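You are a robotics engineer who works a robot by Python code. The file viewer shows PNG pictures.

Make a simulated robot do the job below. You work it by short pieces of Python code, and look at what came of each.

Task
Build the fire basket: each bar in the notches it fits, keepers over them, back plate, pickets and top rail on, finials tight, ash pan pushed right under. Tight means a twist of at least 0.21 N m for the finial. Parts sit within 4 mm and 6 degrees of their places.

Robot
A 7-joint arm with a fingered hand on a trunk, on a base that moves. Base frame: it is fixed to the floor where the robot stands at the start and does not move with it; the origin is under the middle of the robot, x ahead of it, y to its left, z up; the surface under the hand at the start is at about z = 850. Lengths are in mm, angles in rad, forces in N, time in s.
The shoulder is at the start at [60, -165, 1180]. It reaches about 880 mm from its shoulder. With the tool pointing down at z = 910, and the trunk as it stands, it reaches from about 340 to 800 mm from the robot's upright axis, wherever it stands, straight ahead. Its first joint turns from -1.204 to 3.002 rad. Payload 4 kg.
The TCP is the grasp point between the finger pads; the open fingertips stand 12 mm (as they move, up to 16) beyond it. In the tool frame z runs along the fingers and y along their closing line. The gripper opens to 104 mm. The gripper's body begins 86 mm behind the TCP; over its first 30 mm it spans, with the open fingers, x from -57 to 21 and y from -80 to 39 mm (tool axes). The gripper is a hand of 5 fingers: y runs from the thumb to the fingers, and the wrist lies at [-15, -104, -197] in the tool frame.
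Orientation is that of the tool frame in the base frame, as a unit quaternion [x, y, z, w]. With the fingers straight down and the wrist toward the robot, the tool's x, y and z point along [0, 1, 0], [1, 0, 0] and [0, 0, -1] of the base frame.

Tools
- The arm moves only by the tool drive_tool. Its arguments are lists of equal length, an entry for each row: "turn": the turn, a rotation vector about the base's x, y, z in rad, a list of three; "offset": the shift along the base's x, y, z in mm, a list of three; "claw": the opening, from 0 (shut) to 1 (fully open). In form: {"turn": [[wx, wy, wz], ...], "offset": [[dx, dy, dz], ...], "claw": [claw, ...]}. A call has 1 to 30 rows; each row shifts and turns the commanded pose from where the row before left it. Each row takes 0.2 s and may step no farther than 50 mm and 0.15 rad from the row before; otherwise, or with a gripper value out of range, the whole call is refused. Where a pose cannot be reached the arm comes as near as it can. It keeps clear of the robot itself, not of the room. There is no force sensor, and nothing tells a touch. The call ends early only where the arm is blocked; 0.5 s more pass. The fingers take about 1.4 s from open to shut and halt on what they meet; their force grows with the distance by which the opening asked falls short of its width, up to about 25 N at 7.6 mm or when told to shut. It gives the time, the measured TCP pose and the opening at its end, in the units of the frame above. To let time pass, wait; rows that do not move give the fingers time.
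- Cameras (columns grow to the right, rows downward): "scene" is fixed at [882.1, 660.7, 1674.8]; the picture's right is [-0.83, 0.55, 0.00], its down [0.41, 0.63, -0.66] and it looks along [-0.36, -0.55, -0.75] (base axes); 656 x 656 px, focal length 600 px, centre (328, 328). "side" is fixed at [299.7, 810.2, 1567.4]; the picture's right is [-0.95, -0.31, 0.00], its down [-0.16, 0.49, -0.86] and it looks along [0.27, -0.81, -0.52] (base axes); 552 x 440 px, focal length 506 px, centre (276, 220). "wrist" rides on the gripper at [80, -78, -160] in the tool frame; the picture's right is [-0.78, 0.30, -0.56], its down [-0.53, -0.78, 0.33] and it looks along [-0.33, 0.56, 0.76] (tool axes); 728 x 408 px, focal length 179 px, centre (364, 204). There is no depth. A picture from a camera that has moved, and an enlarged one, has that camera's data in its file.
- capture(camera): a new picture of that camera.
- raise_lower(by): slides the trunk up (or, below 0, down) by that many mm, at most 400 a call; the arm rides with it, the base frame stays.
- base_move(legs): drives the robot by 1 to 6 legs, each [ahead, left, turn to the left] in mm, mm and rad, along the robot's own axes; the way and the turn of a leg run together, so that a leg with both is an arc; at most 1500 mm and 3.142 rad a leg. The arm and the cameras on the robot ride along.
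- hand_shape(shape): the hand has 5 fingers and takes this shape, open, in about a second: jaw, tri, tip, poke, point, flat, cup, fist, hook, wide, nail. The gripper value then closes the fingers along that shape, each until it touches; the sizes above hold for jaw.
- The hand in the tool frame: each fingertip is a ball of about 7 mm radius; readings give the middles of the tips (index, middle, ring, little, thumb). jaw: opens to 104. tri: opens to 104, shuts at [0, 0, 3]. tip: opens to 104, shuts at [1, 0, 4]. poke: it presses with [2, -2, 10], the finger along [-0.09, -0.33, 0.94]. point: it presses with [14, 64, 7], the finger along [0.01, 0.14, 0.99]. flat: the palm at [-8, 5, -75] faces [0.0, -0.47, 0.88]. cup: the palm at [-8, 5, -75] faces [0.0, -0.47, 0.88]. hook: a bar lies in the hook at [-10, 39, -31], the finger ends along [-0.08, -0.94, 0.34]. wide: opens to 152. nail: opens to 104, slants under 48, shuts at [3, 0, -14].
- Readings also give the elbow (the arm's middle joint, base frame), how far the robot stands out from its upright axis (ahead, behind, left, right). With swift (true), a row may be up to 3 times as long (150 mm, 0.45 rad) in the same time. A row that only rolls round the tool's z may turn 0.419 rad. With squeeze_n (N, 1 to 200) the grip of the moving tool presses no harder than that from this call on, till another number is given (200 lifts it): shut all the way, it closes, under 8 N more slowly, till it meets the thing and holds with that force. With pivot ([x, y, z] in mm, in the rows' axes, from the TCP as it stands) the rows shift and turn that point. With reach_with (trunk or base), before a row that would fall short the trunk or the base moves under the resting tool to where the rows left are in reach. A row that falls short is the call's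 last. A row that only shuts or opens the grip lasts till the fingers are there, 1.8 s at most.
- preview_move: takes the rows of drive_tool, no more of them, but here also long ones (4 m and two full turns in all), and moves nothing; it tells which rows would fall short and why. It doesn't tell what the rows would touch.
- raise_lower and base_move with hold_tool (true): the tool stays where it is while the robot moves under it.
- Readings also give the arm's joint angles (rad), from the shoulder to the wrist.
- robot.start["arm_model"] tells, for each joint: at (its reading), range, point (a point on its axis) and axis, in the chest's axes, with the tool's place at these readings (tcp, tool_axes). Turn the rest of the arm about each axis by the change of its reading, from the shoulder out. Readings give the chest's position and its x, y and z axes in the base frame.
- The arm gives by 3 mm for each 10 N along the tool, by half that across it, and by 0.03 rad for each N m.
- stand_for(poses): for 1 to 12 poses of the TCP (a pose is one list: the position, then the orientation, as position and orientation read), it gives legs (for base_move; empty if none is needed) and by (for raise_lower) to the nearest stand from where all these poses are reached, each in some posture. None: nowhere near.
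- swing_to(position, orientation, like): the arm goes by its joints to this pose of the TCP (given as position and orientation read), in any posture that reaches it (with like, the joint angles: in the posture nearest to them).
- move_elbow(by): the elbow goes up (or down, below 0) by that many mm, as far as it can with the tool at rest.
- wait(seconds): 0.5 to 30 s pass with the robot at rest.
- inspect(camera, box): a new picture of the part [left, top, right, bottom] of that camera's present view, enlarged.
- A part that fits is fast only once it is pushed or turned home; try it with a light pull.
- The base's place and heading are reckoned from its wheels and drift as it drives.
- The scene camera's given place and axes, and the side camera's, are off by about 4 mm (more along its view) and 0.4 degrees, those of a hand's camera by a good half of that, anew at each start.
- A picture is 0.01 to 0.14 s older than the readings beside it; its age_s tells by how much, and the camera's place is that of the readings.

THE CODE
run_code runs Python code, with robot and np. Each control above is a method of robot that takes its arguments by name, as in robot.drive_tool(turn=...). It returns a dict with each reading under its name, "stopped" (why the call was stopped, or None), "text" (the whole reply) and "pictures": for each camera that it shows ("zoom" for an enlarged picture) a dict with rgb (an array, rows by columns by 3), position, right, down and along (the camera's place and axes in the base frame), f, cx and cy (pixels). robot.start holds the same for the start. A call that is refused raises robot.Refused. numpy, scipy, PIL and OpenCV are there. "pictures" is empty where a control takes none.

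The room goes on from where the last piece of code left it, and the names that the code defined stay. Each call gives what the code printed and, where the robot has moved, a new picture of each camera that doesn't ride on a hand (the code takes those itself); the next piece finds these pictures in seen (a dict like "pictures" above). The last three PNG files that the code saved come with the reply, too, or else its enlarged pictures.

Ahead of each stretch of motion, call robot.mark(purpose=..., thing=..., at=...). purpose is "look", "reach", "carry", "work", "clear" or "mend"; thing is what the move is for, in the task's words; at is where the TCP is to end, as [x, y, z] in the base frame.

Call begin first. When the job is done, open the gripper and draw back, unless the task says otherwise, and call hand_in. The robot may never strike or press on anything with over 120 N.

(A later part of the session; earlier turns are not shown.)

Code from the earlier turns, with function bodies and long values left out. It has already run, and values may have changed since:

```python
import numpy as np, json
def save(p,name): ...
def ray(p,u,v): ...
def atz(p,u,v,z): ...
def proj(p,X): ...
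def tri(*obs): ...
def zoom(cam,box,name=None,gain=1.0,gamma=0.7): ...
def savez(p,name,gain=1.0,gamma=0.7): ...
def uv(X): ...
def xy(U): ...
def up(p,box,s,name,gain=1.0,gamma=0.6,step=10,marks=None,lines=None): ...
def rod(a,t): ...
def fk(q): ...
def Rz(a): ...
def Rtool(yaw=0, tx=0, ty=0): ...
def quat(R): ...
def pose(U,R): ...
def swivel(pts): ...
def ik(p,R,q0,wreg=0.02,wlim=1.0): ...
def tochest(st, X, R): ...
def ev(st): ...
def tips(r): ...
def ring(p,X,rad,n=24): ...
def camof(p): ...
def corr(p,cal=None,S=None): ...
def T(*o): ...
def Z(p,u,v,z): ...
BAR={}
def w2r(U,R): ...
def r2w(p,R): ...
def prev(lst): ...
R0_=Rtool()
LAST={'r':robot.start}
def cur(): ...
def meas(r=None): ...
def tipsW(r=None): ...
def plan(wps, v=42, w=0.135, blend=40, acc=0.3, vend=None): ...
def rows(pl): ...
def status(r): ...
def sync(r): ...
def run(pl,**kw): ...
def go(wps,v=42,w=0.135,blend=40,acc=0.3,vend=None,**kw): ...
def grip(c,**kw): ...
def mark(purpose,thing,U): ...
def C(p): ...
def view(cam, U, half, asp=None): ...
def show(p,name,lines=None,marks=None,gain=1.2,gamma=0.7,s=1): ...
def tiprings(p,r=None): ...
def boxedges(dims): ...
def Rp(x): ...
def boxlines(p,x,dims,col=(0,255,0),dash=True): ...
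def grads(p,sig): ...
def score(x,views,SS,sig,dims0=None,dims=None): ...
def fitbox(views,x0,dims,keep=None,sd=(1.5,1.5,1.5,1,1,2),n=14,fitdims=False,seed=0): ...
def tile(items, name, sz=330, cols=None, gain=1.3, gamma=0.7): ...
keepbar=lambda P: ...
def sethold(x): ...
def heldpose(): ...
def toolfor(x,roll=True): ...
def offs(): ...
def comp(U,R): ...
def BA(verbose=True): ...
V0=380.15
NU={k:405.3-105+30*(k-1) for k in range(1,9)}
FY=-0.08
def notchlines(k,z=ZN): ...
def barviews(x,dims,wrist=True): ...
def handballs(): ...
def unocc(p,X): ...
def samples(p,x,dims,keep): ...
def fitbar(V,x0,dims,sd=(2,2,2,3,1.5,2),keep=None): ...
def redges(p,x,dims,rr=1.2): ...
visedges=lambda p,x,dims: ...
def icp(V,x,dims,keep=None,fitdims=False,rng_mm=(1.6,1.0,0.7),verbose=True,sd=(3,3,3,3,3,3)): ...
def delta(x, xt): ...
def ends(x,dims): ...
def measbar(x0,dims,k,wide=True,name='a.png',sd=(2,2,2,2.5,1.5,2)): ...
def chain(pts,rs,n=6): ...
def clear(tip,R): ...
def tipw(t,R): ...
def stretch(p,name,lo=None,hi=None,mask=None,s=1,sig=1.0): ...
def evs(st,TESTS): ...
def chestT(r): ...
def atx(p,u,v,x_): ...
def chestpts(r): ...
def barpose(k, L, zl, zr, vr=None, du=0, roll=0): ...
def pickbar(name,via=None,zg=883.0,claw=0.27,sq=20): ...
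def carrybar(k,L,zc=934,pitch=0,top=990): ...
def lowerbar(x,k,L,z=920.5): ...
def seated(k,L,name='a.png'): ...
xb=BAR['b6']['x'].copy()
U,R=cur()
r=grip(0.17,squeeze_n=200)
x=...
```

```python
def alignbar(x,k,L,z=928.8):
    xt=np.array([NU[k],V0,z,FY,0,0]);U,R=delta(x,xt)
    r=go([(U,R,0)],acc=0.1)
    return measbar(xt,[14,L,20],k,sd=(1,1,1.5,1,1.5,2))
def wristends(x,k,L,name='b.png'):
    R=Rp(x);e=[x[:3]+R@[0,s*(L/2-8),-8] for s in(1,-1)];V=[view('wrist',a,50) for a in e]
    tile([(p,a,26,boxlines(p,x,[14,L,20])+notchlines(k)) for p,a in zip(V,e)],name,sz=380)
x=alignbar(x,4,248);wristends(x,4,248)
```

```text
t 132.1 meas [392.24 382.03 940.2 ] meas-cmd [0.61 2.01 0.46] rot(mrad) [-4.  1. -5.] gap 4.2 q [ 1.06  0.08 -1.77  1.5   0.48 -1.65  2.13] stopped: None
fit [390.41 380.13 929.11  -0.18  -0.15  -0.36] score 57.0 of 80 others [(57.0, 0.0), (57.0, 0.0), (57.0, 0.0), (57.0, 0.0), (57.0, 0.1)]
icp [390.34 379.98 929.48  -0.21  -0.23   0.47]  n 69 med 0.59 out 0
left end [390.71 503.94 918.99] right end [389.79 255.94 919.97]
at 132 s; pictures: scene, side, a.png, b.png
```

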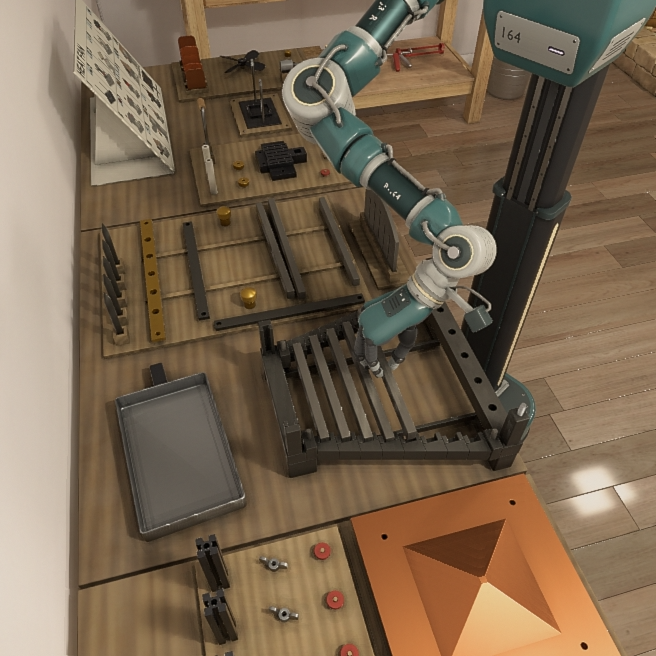

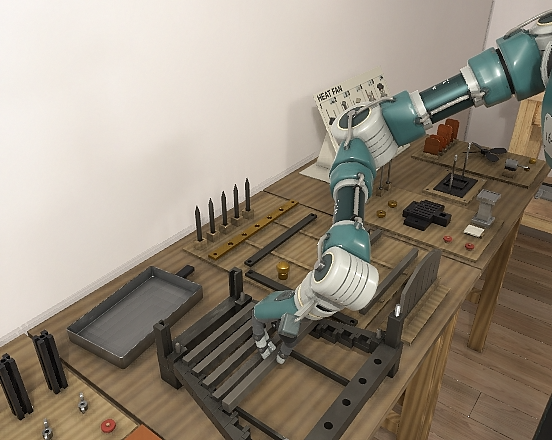

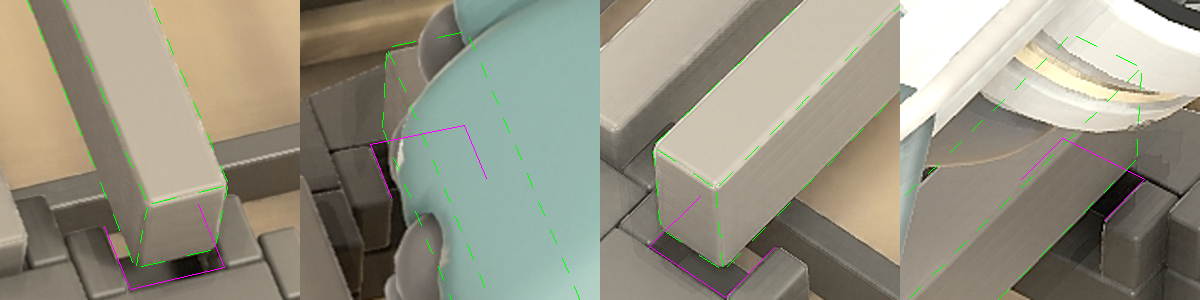

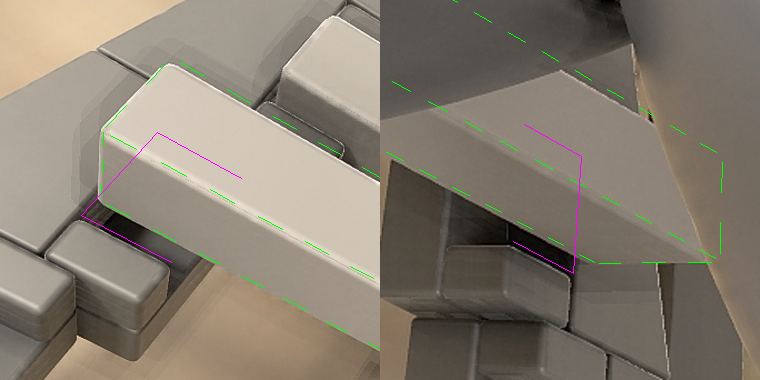

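```python
def lowerbar(x,k,L,z=920.5):
    xt=np.array([NU[k],V0,z,FY,0,0]);U,R=delta(x,xt);d0_=offs()[0]
    up_=min(930,x[2]-1.5)-z
    r=go([(U+[0,0,up_],R,0,2),(U,R,0)],acc=0.1)
    print('extra give',offs()[0]-d0_)
    return measbar(xt,[14,L,20],k,sd=(1,1,3,1,2,2))
def inboth(x,L):
    a,b=ends(x,[14,L,20]);return max(a[2],b[2])<913.2
def releasebar(k,L):
    U,R=cur();mark('clear','bar',U+[0,0,60]);grip(0.17,squeeze_n=200);return seated(k,L,'b.png')
x=lowerbar(x,4,248,z=919.5)
if inboth(x,248): ok=releasebar(4,248);print(ok)
U,R=cur()
r=prev([(U+[0,0,70],R),([370,200,985],R0_),([358,-1.5,950],R0_),([358,-1.5,884],R0_),([358,-1.5,940],R0_),([360,40,965],R0_),([360,130,975],R0_),([360,380,975],R0_),([360,380,925],R0_)])
```

```text
t 133.3 meas [391.67 382.16 929.4 ] meas-cmd [ 0.17  2.   -0.37] rot(mrad) [-2. -0.  3.] gap 4.2 q [ 1.05  0.08 -1.78  1.49  0.46 -1.63  2.14] stopped: None
extra give [-0.45 -0.01 -0.83]
fit [390.09 380.47 919.24   0.21   0.17  -0.79] score 55.2 of 79 others [(55.2, 0.0), (55.2, 0.1), (55.2, 0.1), (55.2, 0.1), (55.2, 0.1)]
icp [390.06 380.39 919.81   0.21  -0.06   0.37]  n 63 med 0.54 out 1
left end [389.54 504.38 909.69] right end [390.45 256.38 909.93]
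left end [389.54 504.38 909.69] right end [390.45 256.38 909.93]
t 134.8 meas [392.87 382.35 930.8 ] meas-cmd [1.37 2.19 1.03] rot(mrad) [-2. -0.  3.] gap 19.7 q [ 1.05  0.08 -1.78  1.49  0.46 -1.63  2.14] stopped: None
fit [389.85 380.91 913.97  -0.11  -0.17  -1.21] score 57.6 of 86 others [(57.6, 0.1), (57.6, 0.1), (57.6, 0.1), (57.6, 0.2), (56.5, 0.4)]
icp [389.74 380.96 914.32  -0.19  -0.29  -0.2 ]  n 68 med 0.51 out 0
left end [390.18 504.9  903.69] right end [389.37 256.91 904.96]
True
every row is in reach
fingertips at the last pose, as now bent (base frame): [[481.0, 249.0, 920.0], [475.0, 234.0, 921.0], [450.0, 225.0, 982.0], [444.0, 214.0, 987.0], [448.0, 252.0, 921.0]]
at 135 s; pictures: scene, side, a.png, b.png
```

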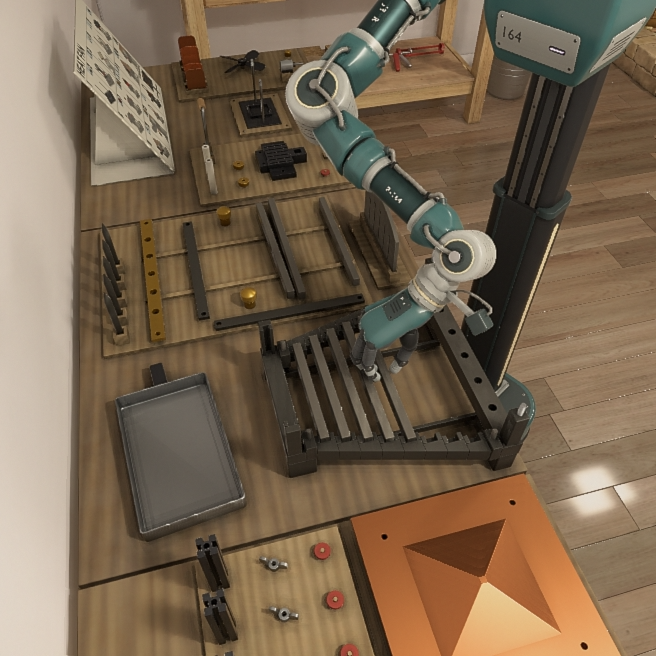

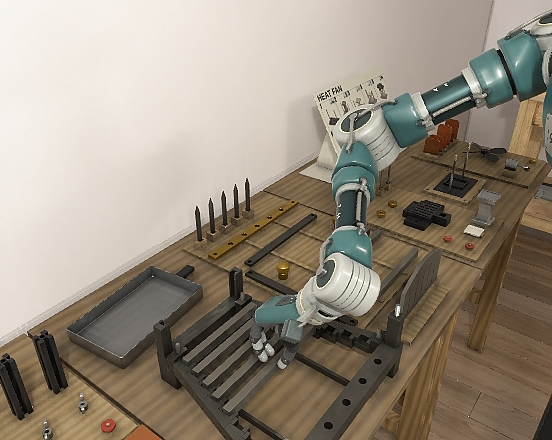

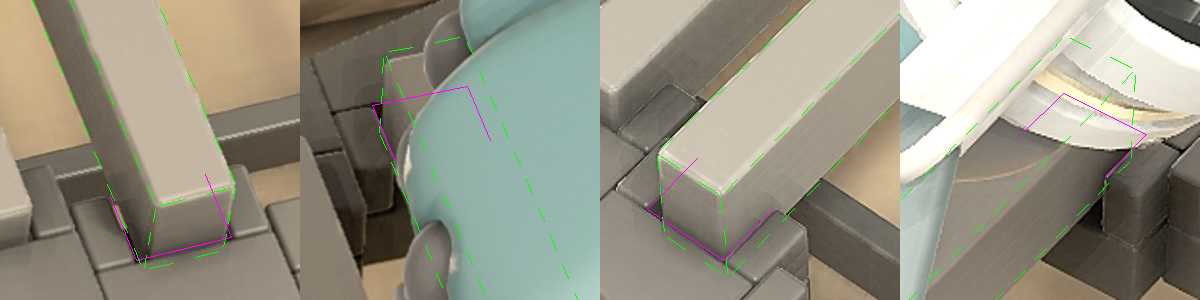

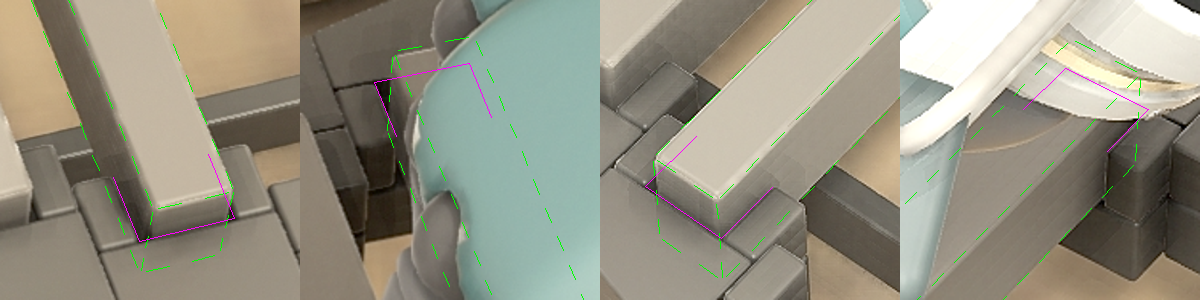

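```python
def pickbar(name,via=None,zg=884.5,claw=0.26,sq=20,h=75):
    xb=BAR[name]['x'].copy();xb[4:]=0;Rk=Rtool(xb[3],0,0);g=np.array([xb[0]+0.3,xb[1]-0.3,zg])
    mark('reach','bar',g)
    r=go((via or [])+[(g+[0,0,h],Rk,claw,50),(g,Rk,claw)],vend=0.4)
    r=grip(0.0,squeeze_n=sq);print(r['fingertips'])
    sethold(xb);return r
def carrybar(k,L,zc=934,pitch=0,top=980):
    U,R=cur();x=heldpose()
    Uh,Rh=delta(x,np.array([NU[k],V0,zc,FY,pitch,0]))
    mark('carry','bar',Uh-[0,0,zc-919])
    r=go([(U+[0,0,60],R,0,35),([max(Uh[0]*0.6+U[0]*0.4,365),130,top],Rh,0,70),([Uh[0],Uh[1]-25,top],Rh,0,40),(Uh,Rh,0)],acc=0.25,vend=0.4)
    print(r['fingertips'])
    return measbar(heldpose(),[14,L,20],k,sd=(2,2,3,3,3,3))
U,R=cur()
pickbar('b7',via=[(U+[0,-3,60],R,0.18,35),([375,170,985],R0_,0.26,80)],h=65)
x=carrybar(3,264,zc=936);wristends(x,3,264)
```

```text
t 138.8 meas [358.76  -0.39 884.4 ] meas-cmd [ 0.36  1.41 -0.1 ] rot(mrad) [ 0. -3.  1.] gap 27.7 q [ 0.83  1.02 -2.14  2.23 -0.14 -1.5   2.36] stopped: None
t 140.1 meas [358.95  -0.64 884.5 ] meas-cmd [0.55 1.16 0.  ] rot(mrad) [ 0. -3.  1.] gap 11.2 q [ 0.83  1.02 -2.14  2.23 -0.14 -1.5   2.36] stopped: None
[[8.9, 9.8, 3.5], [-8.5, 10.5, 4.4], [-25.0, -7.1, -56.6], [-36.9, -7.9, -63.2], [-0.1, -14.4, 1.8]]
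in hand [-0.87 -0.88 10.5 ]
t 144.2 meas [362.3  381.69 946.1 ] meas-cmd [ 1.7   1.84 -0.4 ] rot(mrad) [-1. -2. -0.] gap 8.7 q [ 1.02  0.05 -1.72  1.54  0.46 -1.74  2.1 ] stopped: None
[[7.8, 9.7, 3.0], [-9.6, 9.7, 3.8], [-25.4, -4.1, -65.0], [-37.9, -6.5, -70.8], [-0.9, -12.6, 2.5]]
fit [360.61 380.23 935.07  -1.3   -0.6   -0.75] score 59.3 of 86 others [(59.3, 0.0), (59.3, 0.0), (59.3, 0.0), (59.3, 0.0), (59.2, 0.1)]
icp [360.53 380.05 935.38  -1.35  -0.7    0.01]  n 73 med 0.61 out 0
left end [363.63 511.88 923.78] right end [357.41 247.97 926.99]
at 144 s; pictures: scene, side, a.png, b.png
```

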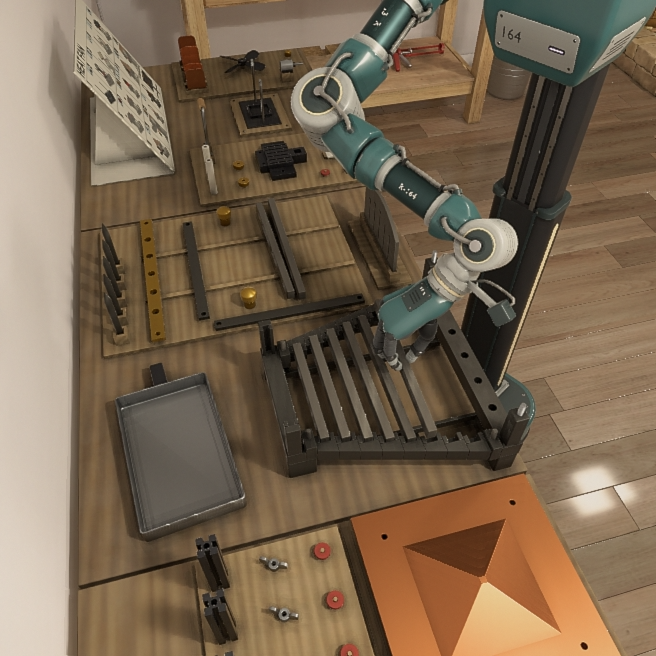

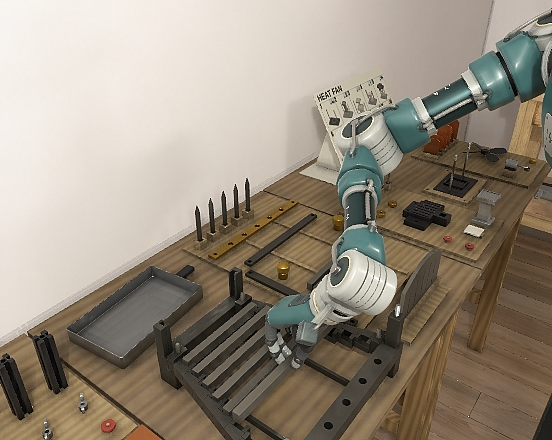

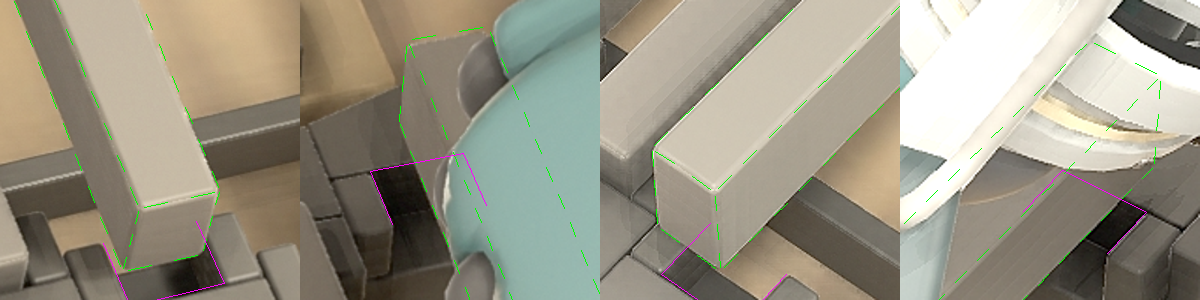

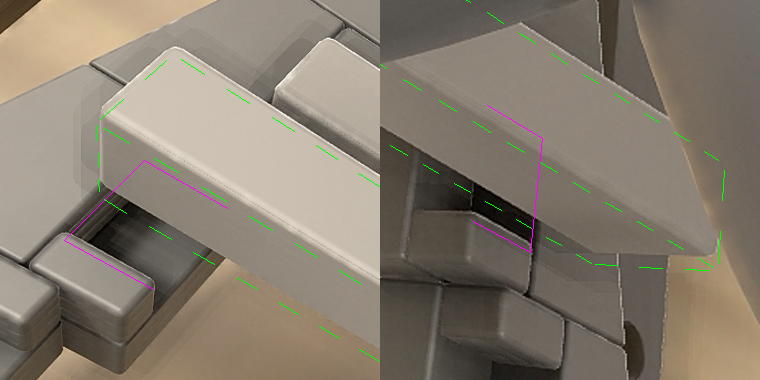

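```python
def good(x,k,L):
    a,b=ends(x,[14,L,20]);e=max(abs(a[0]-NU[k]-0.2),abs(b[0]-NU[k]+0.2));print('end error',round(e,2),'v',round(x[1]-V0,2));return e<1.5 and abs(x[1]-V0)<1.5
def finishbar(x,k,L,z=919.0):
    if not(good(x,k,L) and abs(x[4])<0.5): x=alignbar(x,k,L)
    if not good(x,k,L): return x,False
    x=lowerbar(x,k,L,z)
    if not inboth(x,L): return x,False
    return x,releasebar(k,L)
x,ok=finishbar(x,3,264);print(ok)
```

```text
left end [363.63 511.88 923.78] right end [357.41 247.97 926.99]
end error 3.13 v -0.1
t 145.4 meas [362.42 381.62 939.9 ] meas-cmd [ 2.05  1.81 -0.02] rot(mrad) [-5.  0. -1.] gap 8.6 q [ 1.01  0.06 -1.73  1.54  0.44 -1.71  2.1 ] stopped: None
fit [360.44 379.9  928.64   0.2   -0.13  -0.5 ] score 59.8 of 85 others [(59.8, 0.0), (59.8, 0.0), (59.8, 0.0), (59.8, 0.0), (59.8, 0.0)]
icp [360.32 379.81 928.71   0.13  -0.03   0.42]  n 77 med 0.62 out 0
left end [359.95 511.8  918.63] right end [360.54 247.8  918.78]
left end [359.95 511.8  918.63] right end [360.54 247.8  918.78]
end error 0.55 v -0.34
t 146.6 meas [361.66 381.69 936.  ] meas-cmd [1.39 1.54 5.79] rot(mrad) [-2. -2. -0.] gap 8.9 q [ 1.    0.05 -1.74  1.52  0.43 -1.7   2.1 ] stopped: None
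extra give [-0.66 -0.27  5.81]
fit [359.48 379.93 925.6    2.84   0.09  -0.6 ] score 55.6 of 84 others [(55.6, 0.0), (33.3, 14.1), (33.2, 6.1), (32.4, 10.6), (31.8, 6.3)]
icp [359.33 379.43 925.94   2.77   0.04   0.16]  n 78 med 0.68 out 0
left end [352.93 511.29 916.03] right end [365.67 247.59 915.85]
left end [352.93 511.29 916.03] right end [365.67 247.59 915.85]
False
at 147 s; pictures: scene, side, a.png
```

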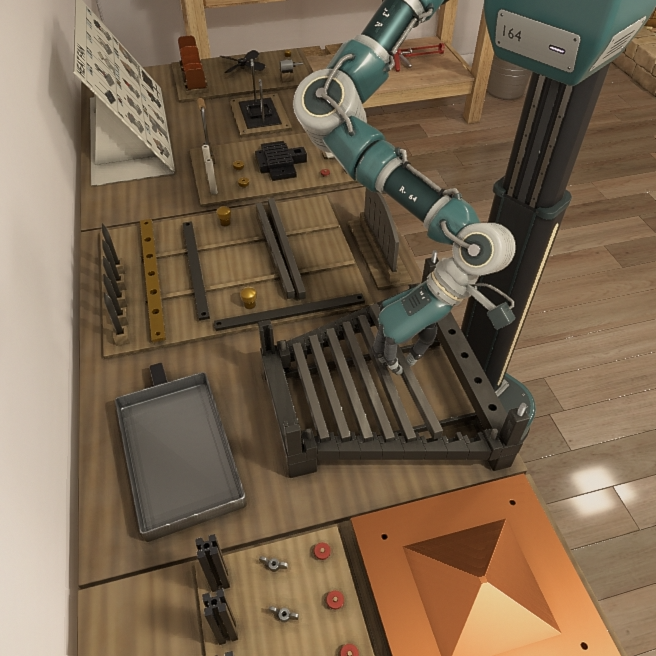

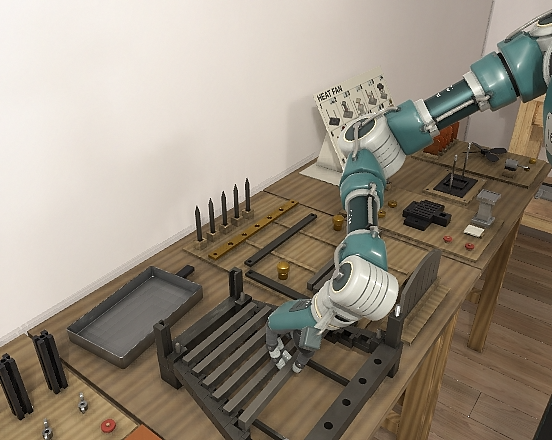

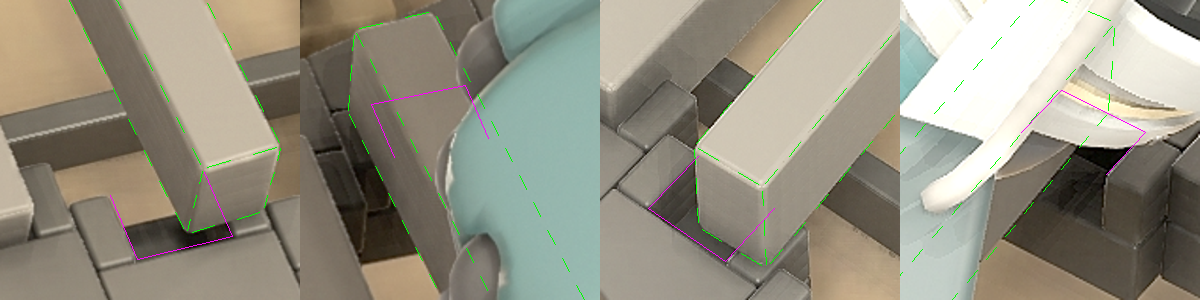

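```python
print(LAST['r']['fingertips'])
mark('mend','bar',cur()[0])
U,R=cur()
xc=x-[0,0,6.6,0,0,0]   # where the command would put it
U2,R2=delta(xc,np.array([NU[3],V0,930.0,FY,0,0]))
r=go([(U+[0,0,9.5],R,0,2),(U2,R2,0)],acc=0.08)
print(r['fingertips'])
x=measbar(np.array([NU[3],V0,930.0,FY,0,0]),[14,264,20],3,sd=(1,1,1.5,2.5,1.5,2))
r=robot.wait(seconds=0.5);LAST['r']=r;print(r['fingertips'])
x=measbar(x,[14,264,20],3,sd=(1,1,1.5,2.5,1.5,2),name='b.png')
```

```text
[[7.8, 9.3, 4.2], [-9.3, 8.5, 3.5], [-25.4, -4.1, -65.0], [-37.9, -6.5, -70.8], [-1.3, -14.4, 1.9]]
t 148.0 meas [362.8  383.33 940.2 ] meas-cmd [ 1.55  2.51 -0.67] rot(mrad) [-7.  0.  5.] gap 8.9 q [ 1.01  0.04 -1.73  1.51  0.45 -1.74  2.13] stopped: None
[[7.8, 9.3, 4.2], [-10.3, 9.9, 3.2], [-25.4, -4.1, -65.0], [-37.9, -6.5, -70.8], [-1.3, -14.4, 1.9]]
fit [360.14 381.52 928.6    0.25  -0.05  -0.47] score 63.6 of 90 others [(63.6, 0.0), (63.6, 0.0), (63.6, 0.0), (63.6, 0.0), (63.6, 0.0)]
icp [360.08 381.42 928.62   0.2    0.06   0.52]  n 79 med 0.62 out 0
left end [359.52 513.43 918.75] right end [360.46 249.43 918.5 ]
[[7.8, 9.3, 4.2], [-10.6, 9.3, 3.3], [-25.4, -4.1, -65.0], [-37.9, -6.5, -70.8], [-1.0, -14.1, 2.3]]
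fit [359.87 381.62 928.43  -0.45   0.    -0.65] score 62.1 of 89 others [(62.1, 0.0), (62.1, 0.0), (62.1, 0.0), (62.1, 0.0), (62.1, 0.1)]
icp [359.8  381.49 928.87  -0.48  -0.15   0.1 ]  n 76 med 0.62 out 0
left end [360.9  513.46 918.53] right end [358.67 249.47 919.2 ]
at 149 s; pictures: scene, side, a.png, b.png
```

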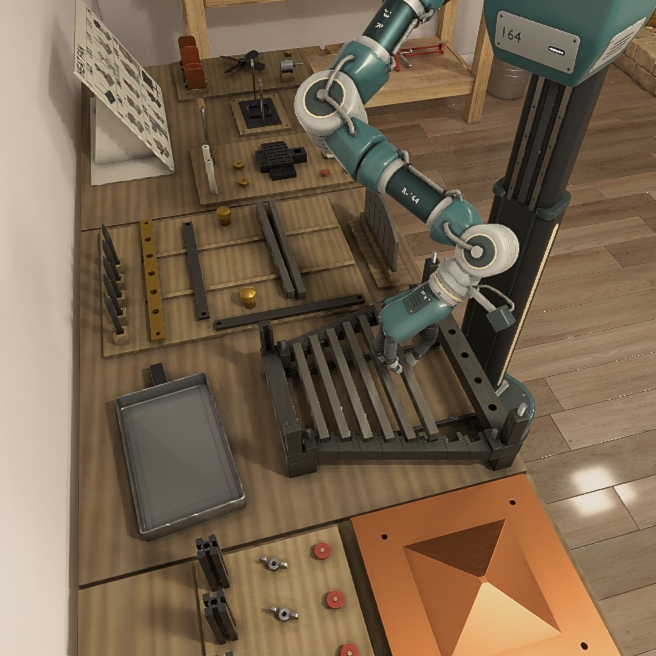

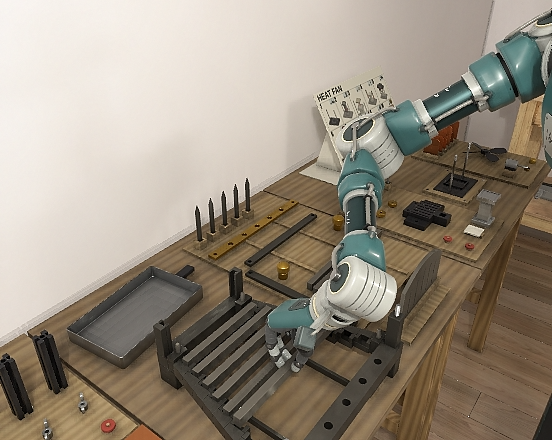

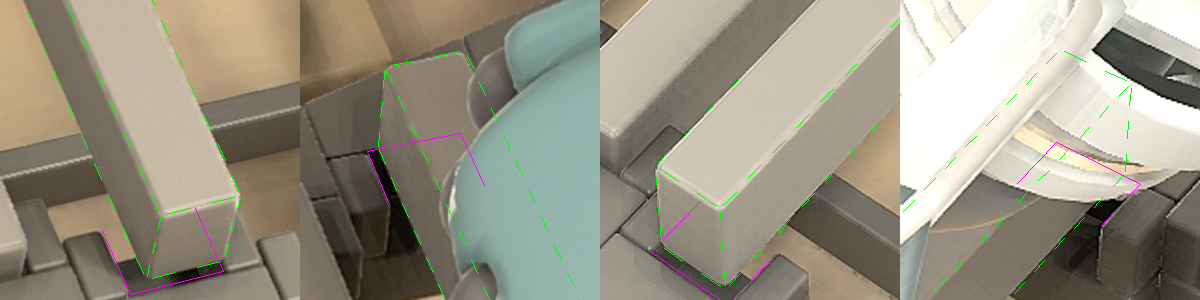

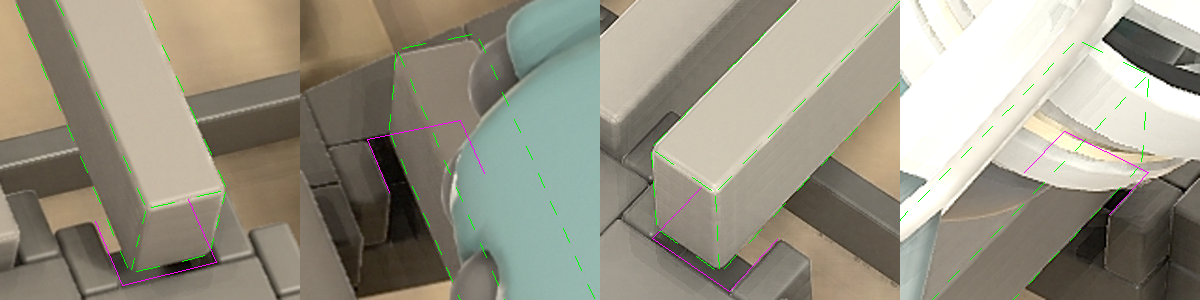

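```python
r=grip(0.0,squeeze_n=200);print(r['fingertips'])
x=measbar(x,[14,264,20],3,sd=(1,1,1.5,2.5,1.5,2))
for i in range(2):
    r=robot.wait(seconds=0.5);LAST['r']=r;print(r['clock'],r['finger_gap'],r['fingertips'])
    x=measbar(x,[14,264,20],3,sd=(1,1,1.5,2.5,1.5,2))
```

```text
t 149.2 meas [362.42 383.21 940.2 ] meas-cmd [ 1.17  2.38 -0.67] rot(mrad) [-7.  0.  5.] gap 6.3 q [ 1.01  0.04 -1.73  1.51  0.45 -1.74  2.13] stopped: None
[[9.9, 7.6, 2.7], [-5.4, 9.0, 4.9], [-25.4, -4.1, -65.0], [-37.9, -6.5, -70.8], [-0.7, -13.8, 2.9]]
fit [359.47 384.34 928.3    3.3    1.14  -0.29] score 57.6 of 86 others [(57.6, 0.0), (57.6, 0.0), (57.4, 0.1), (57.0, 0.3), (57.0, 0.4)]
icp [359.47 383.78 928.84   3.3    1.08   0.4 ]  n 78 med 0.73 out 0
left end [351.8  515.72 921.32] right end [366.98 252.2  916.36]
149.7 6.2 [[8.2, 8.6, 4.1], [-8.6, 10.5, 3.9], [-25.4, -4.1, -65.0], [-37.9, -6.5, -70.8], [-2.1, -12.9, 1.8]]
fit [359.68 382.14 927.83   1.71  -1.1    3.36] score 62.8 of 90 others [(62.8, 0.0), (62.8, 0.0), (62.8, 0.0), (62.7, 0.0), (62.7, 0.1)]
icp [359.56 381.2  927.65   1.63  -0.9    4.59]  n 82 med 0.58 out 0
left end [355.   512.95 915.61] right end [362.53 249.09 919.75]
150.2 6.3 [[7.3, 8.6, 4.0], [-6.0, 9.3, 3.5], [-25.4, -4.1, -65.0], [-37.9, -6.5, -70.8], [0.0, -13.5, 2.0]]
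fit [359.72 382.3  927.66   0.07  -0.86   3.87] score 67.0 of 90 others [(67.0, 0.0), (67.0, 0.0), (67.0, 0.0), (67.0, 0.0), (64.8, 0.4)]
icp [359.7  381.98 927.76   0.07  -0.65   4.46]  n 77 med 0.59 out 1
left end [358.75 513.86 916.29] right end [359.09 249.87 919.29]
at 150 s; pictures: scene, side, a.png
```

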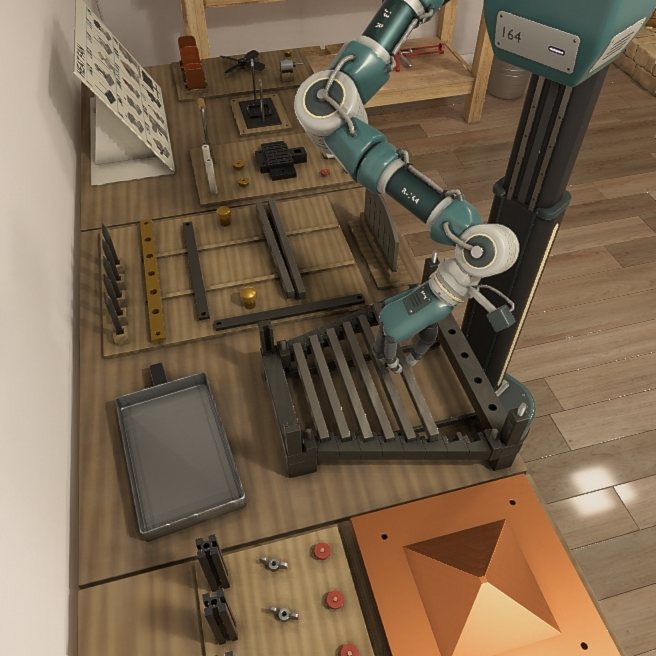

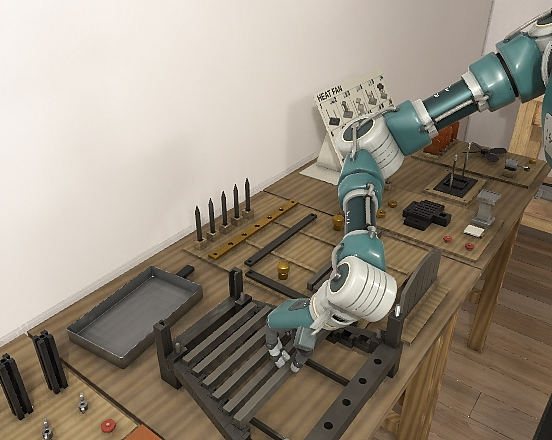

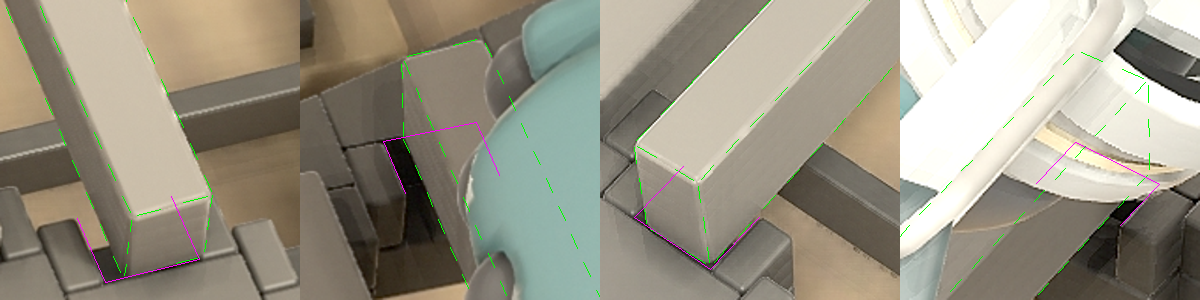

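```python
xt=np.array([NU[3],V0,929.0,FY,-0.3,1.0]);U,R=delta(x,xt)
r=go([(U,R,0)],acc=0.1,squeeze_n=13);print(r['fingertips'])
x=measbar(xt,[14,264,20],3,sd=(1,1,1.5,2.5,1.5,3))
r=robot.wait(seconds=0.5);LAST['r']=r;print(r['clock'],r['finger_gap'],r['fingertips'])
x=measbar(x,[14,264,20],3,sd=(1,1,1.5,2.5,1.5,2),name='b.png')
```

```text
t 151.4 meas [363.03 380.46 941.8 ] meas-cmd [ 1.97  1.54 -0.38] rot(mrad) [ 1.  0. -2.] gap 8.9 q [ 1.    0.03 -1.76  1.53  0.4  -1.77  2.17] stopped: None
[[7.9, 10.0, 3.6], [-10.0, 9.2, 3.5], [-25.4, -4.1, -65.0], [-37.9, -6.5, -70.8], [0.7, -13.4, 3.0]]
fit [360.21 380.7  929.79  -5.59  -1.74  -0.61] score 60.6 of 89 others [(60.6, 0.0), (60.6, 0.0), (60.6, 0.0), (60.6, 0.0), (60.6, 0.1)]
icp [360.08 380.3  930.04  -5.66  -1.68   0.21]  n 74 med 0.5 out 1
left end [373.03 511.31 916.17] right end [347.01 248.71 923.91]
151.9 9.2 [[7.9, 10.0, 3.6], [-8.7, 9.0, 2.4], [-25.4, -4.1, -65.0], [-37.9, -6.5, -70.8], [0.0, -14.1, 3.4]]
fit [360.21 380.08 929.99  -4.97  -1.24  -1.96] score 53.4 of 80 others [(53.4, 0.0), (53.4, 0.0), (53.4, 0.1), (53.4, 0.0), (53.3, 0.0)]
icp [360.22 379.91 929.91  -4.96  -1.13  -1.03]  n 71 med 0.6 out 1
left end [371.8  511.18 917.32] right end [348.96 248.22 922.51]
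at 152 s; pictures: scene, side, a.png, b.png
```

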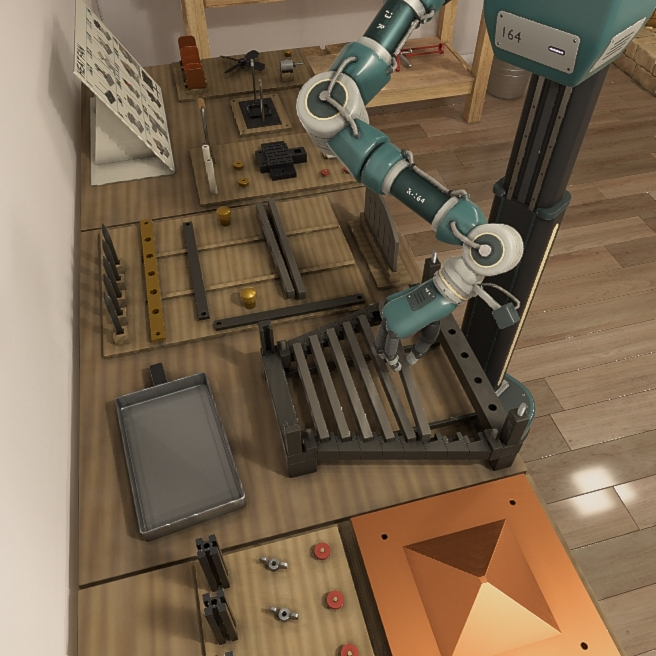

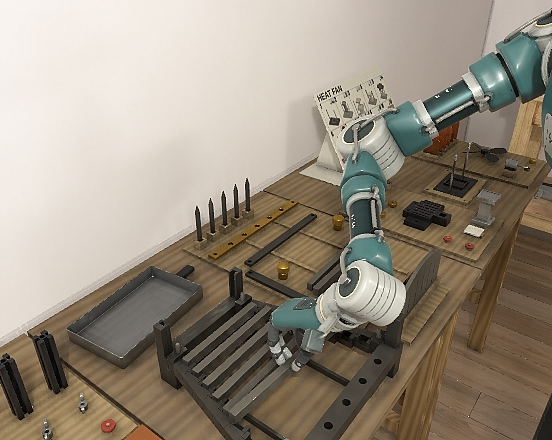

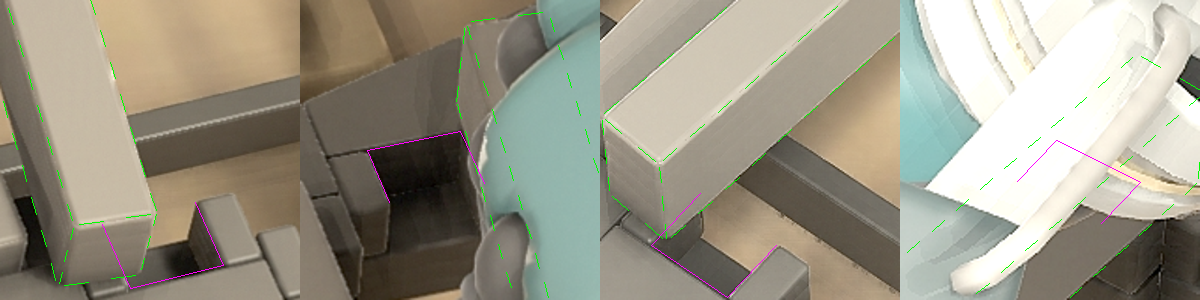

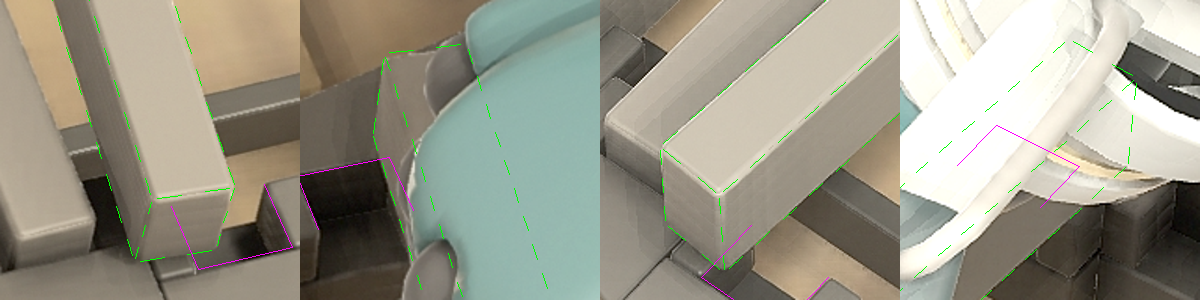

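```python
U,R=cur()
r=run([(U+[0,0,1.5],R,0.05),(U+[0,0,3],R,0.05)],squeeze_n=200);print(r['fingertips'])
x=measbar(heldpose()*0+np.r_[x[:2],932,-2,-0.7,0],[14,264,20],3,sd=(1,1,2,4,1.5,3))
for i in range(2):
    r=robot.wait(seconds=0.5);LAST['r']=r;print(r['clock'],r['finger_gap'],r['fingertips'])
    x=measbar(x,[14,264,20],3,sd=(1,1,1.5,3.5,1.5,2),name='b.png')
```

```text
t 152.5 meas [362.33 379.7  945.5 ] meas-cmd [1.28 0.78 0.32] rot(mrad) [-5.  2.  1.] gap 9.3 q [ 1.01  0.03 -1.75  1.54  0.4  -1.78  2.17] stopped: None
[[7.9, 10.0, 3.6], [-8.7, 9.0, 2.4], [-25.4, -4.1, -65.0], [-37.9, -6.5, -70.8], [0.0, -14.1, 3.4]]
fit [360.13 379.76 932.57  -5.    -0.31  -1.71] score 54.3 of 83 others [(54.3, 0.0), (54.3, 0.1), (54.3, 0.1), (54.2, 0.2), (54.2, 0.1)]
icp [359.76 379.22 933.22  -5.17  -0.53  -1.94]  n 72 med 0.51 out 2
left end [371.98 510.55 922.01] right end [348.19 247.64 924.45]
153.0 9.3 [[7.9, 10.0, 3.6], [-8.7, 9.0, 2.4], [-25.4, -4.1, -65.0], [-37.9, -6.5, -70.8], [0.0, -14.1, 3.4]]
fit [360.1  379.2  932.94  -5.08  -0.77  -2.04] score 52.7 of 80 others [(52.7, 0.1), (52.6, 0.2), (52.6, 0.2), (52.6, 0.2), (52.6, 0.2)]
icp [359.86 379.11 933.29  -5.2   -0.83  -1.79]  n 68 med 0.45 out 1
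left end [372.12 510.38 921.38] right end [348.19 247.5  925.22]
153.5 8.5 [[9.0, 9.3, 3.8], [-7.6, 11.1, 3.9], [-25.4, -4.1, -65.0], [-37.9, -6.5, -70.8], [-0.8, -14.3, 2.6]]
fit [360.23 379.42 932.72   3.15  -0.43  -0.3 ] score 55.2 of 80 others [(55.2, 0.1), (55.2, 0.1), (55.2, 0.1), (55.2, 0.1), (55.1, 0.1)]
icp [360.18 379.22 932.65   3.14  -0.37   1.24]  n 81 med 0.62 out 1
left end [352.74 510.94 921.8 ] right end [367.2  247.34 923.51]
at 154 s; pictures: scene, side, a.png, b.png
```

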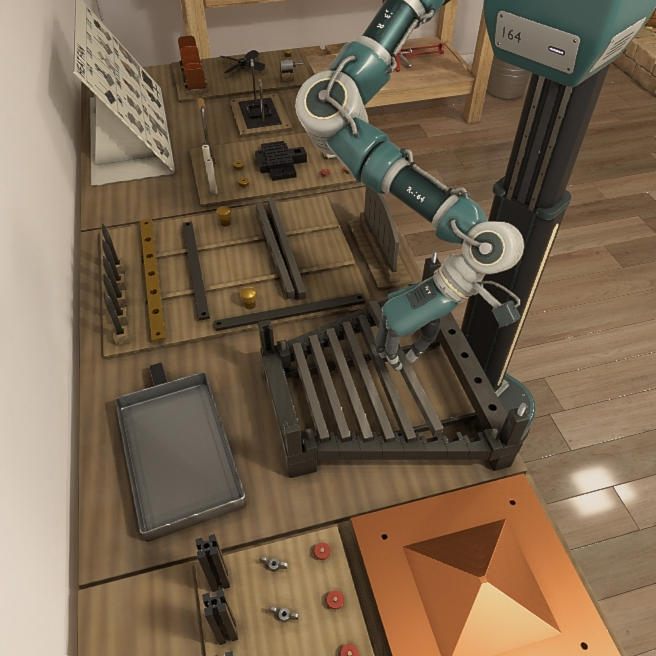

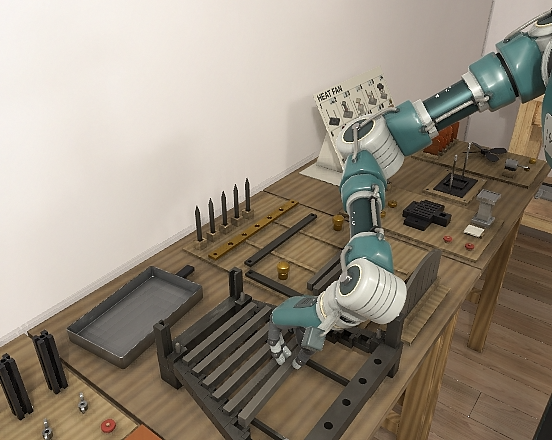

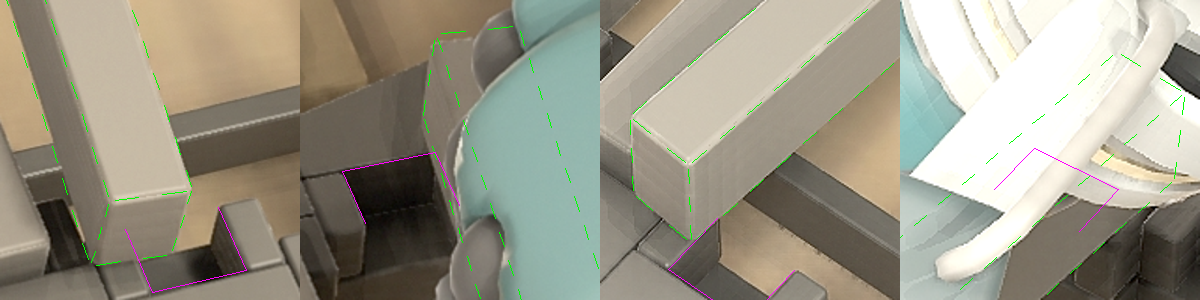

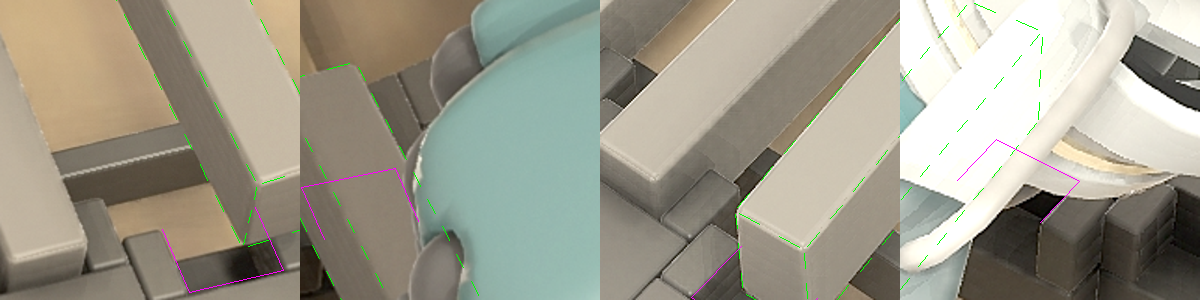

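```python
for i in range(2):
    r=robot.wait(seconds=0.7);LAST['r']=r;print(r['clock'],r['finger_gap'],r['fingertips'])
    x=measbar(x,[14,264,20],3,sd=(1,1,1.5,3.5,1.5,2),name='b.png')
```

```text
154.2 8.9 [[9.1, 10.0, 4.1], [-7.5, 10.6, 4.2], [-25.4, -4.1, -65.0], [-37.9, -6.5, -70.8], [-0.8, -14.3, 2.6]]
fit [360.32 379.82 932.41  -0.47  -0.6    0.42] score 66.2 of 92 others [(66.2, 0.0), (66.2, 0.0), (66.2, 0.0), (66.2, 0.0), (66.2, 0.0)]
icp [360.25 379.7  932.47  -0.53  -0.49   1.14]  n 80 med 0.59 out 0
left end [361.27 511.6  921.34] right end [358.83 247.62 923.59]
154.9 8.8 [[9.1, 10.0, 4.1], [-7.5, 10.6, 4.2], [-25.4, -4.1, -65.0], [-37.9, -6.5, -70.8], [0.0, -14.0, 3.3]]
fit [360.43 379.92 932.42  -0.5   -0.52   0.69] score 63.1 of 89 others [(63.1, 0.0), (63.1, 0.0), (63.1, 0.0), (63.1, 0.0), (63.1, 0.0)]
icp [360.37 379.81 932.52  -0.54  -0.41   1.35]  n 79 med 0.56 out 0
left end [361.39 511.74 921.58] right end [358.88 247.75 923.48]
at 155 s; pictures: scene, side, b.png
```

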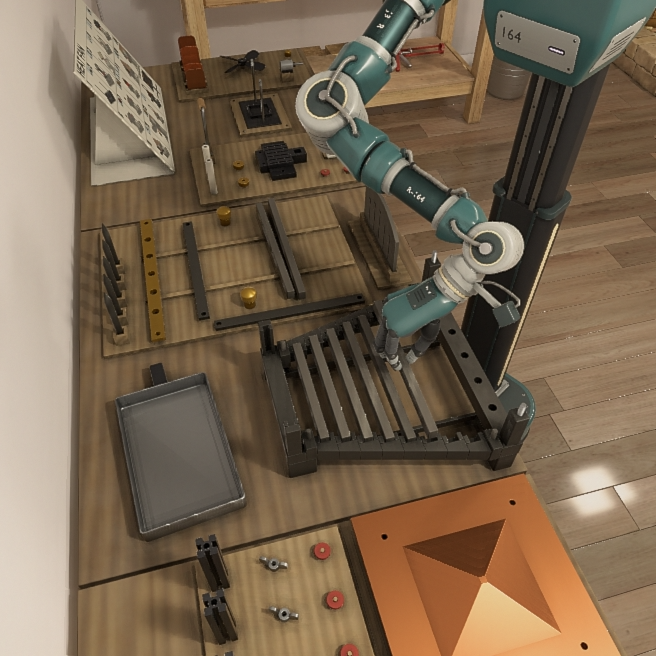

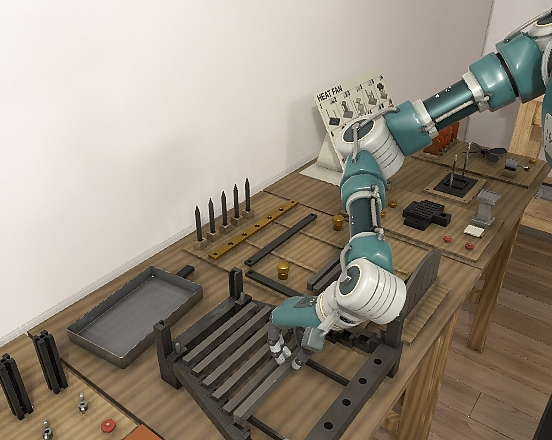

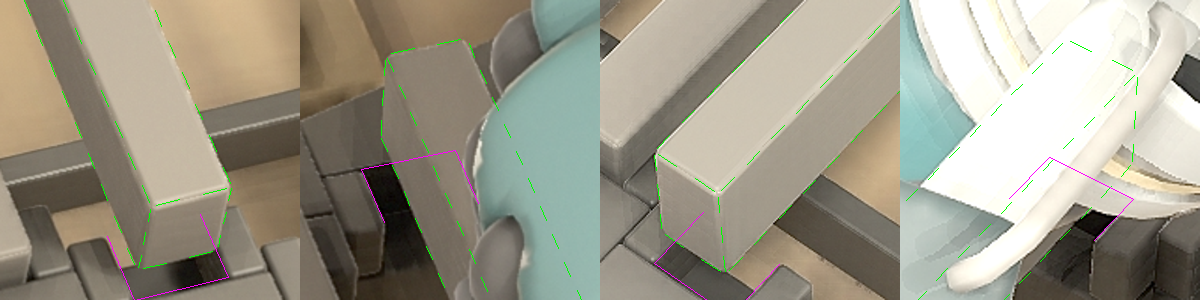

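```python
def lowerbar(x,k,L,z=920.5):
    xt=np.array([NU[k],V0,z,FY,0,x[5]*0.5]);U,R=delta(x,xt);d0_=offs()[0]
    up_=min(929,x[2]-1.5)-z
    r=go([(U+[0,0,up_],R,None,2),(U,R,None)],acc=0.1)
    print('extra give',offs()[0]-d0_)
    return measbar(xt+[0,0,2,0,0,0],[14,L,20],k,sd=(1,1,3,1.5,2,2))
def alignbar(x,k,L,z=928.8):
    xt=np.array([NU[k],V0,z,FY,0,x[5]*0.5]);U,R=delta(x,xt)
    r=go([(U,R,None)],acc=0.1)
    return measbar(xt,[14,L,20],k,sd=(1,1,1.5,2,1.5,2))
mark('carry','bar',cur()[0]-[0,0,13])
x=lowerbar(x,3,264,z=919.5)
if inboth(x,264): print(releasebar(3,264))
```

```text
t 156.4 meas [362.3  381.69 931.3 ] meas-cmd [ 1.45  2.52 -0.85] rot(mrad) [-3.  2.  1.] gap 8.8 q [ 0.99  0.03 -1.77  1.51  0.37 -1.75  2.17] stopped: None
extra give [-0.08  1.23 -1.08]
fit [359.63 380.27 918.39  -0.09  -2.08   0.16] score 62.0 of 91 others [(62.0, 0.0), (62.0, 0.0), (61.3, 0.2), (60.8, 0.5), (60.6, 0.5)]
icp [359.56 380.19 918.53  -0.11  -2.02   1.27]  n 76 med 0.59 out 1
left end [359.59 511.75 903.89] right end [359.09 247.92 913.19]
left end [359.59 511.75 903.89] right end [359.09 247.92 913.19]
t 157.7 meas [362.01 381.91 931.6 ] meas-cmd [ 1.17  2.74 -0.55] rot(mrad) [-4.  5.  3.] gap 19.4 q [ 0.98  0.03 -1.77  1.5   0.37 -1.75  2.17] stopped: None
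fit [359.78 380.64 913.91  -0.08  -0.15  -1.04] score 61.9 of 94 others [(61.9, 0.0), (61.9, 0.0), (61.9, 0.0), (61.8, 0.1), (60.3, 0.6)]
icp [359.66 380.64 913.97  -0.15  -0.1    0.2 ]  n 77 med 0.68 out 1
left end [359.98 512.62 903.73] right end [359.28 248.62 904.2 ]
True
at 158 s; pictures: scene, side, a.png, b.png
```

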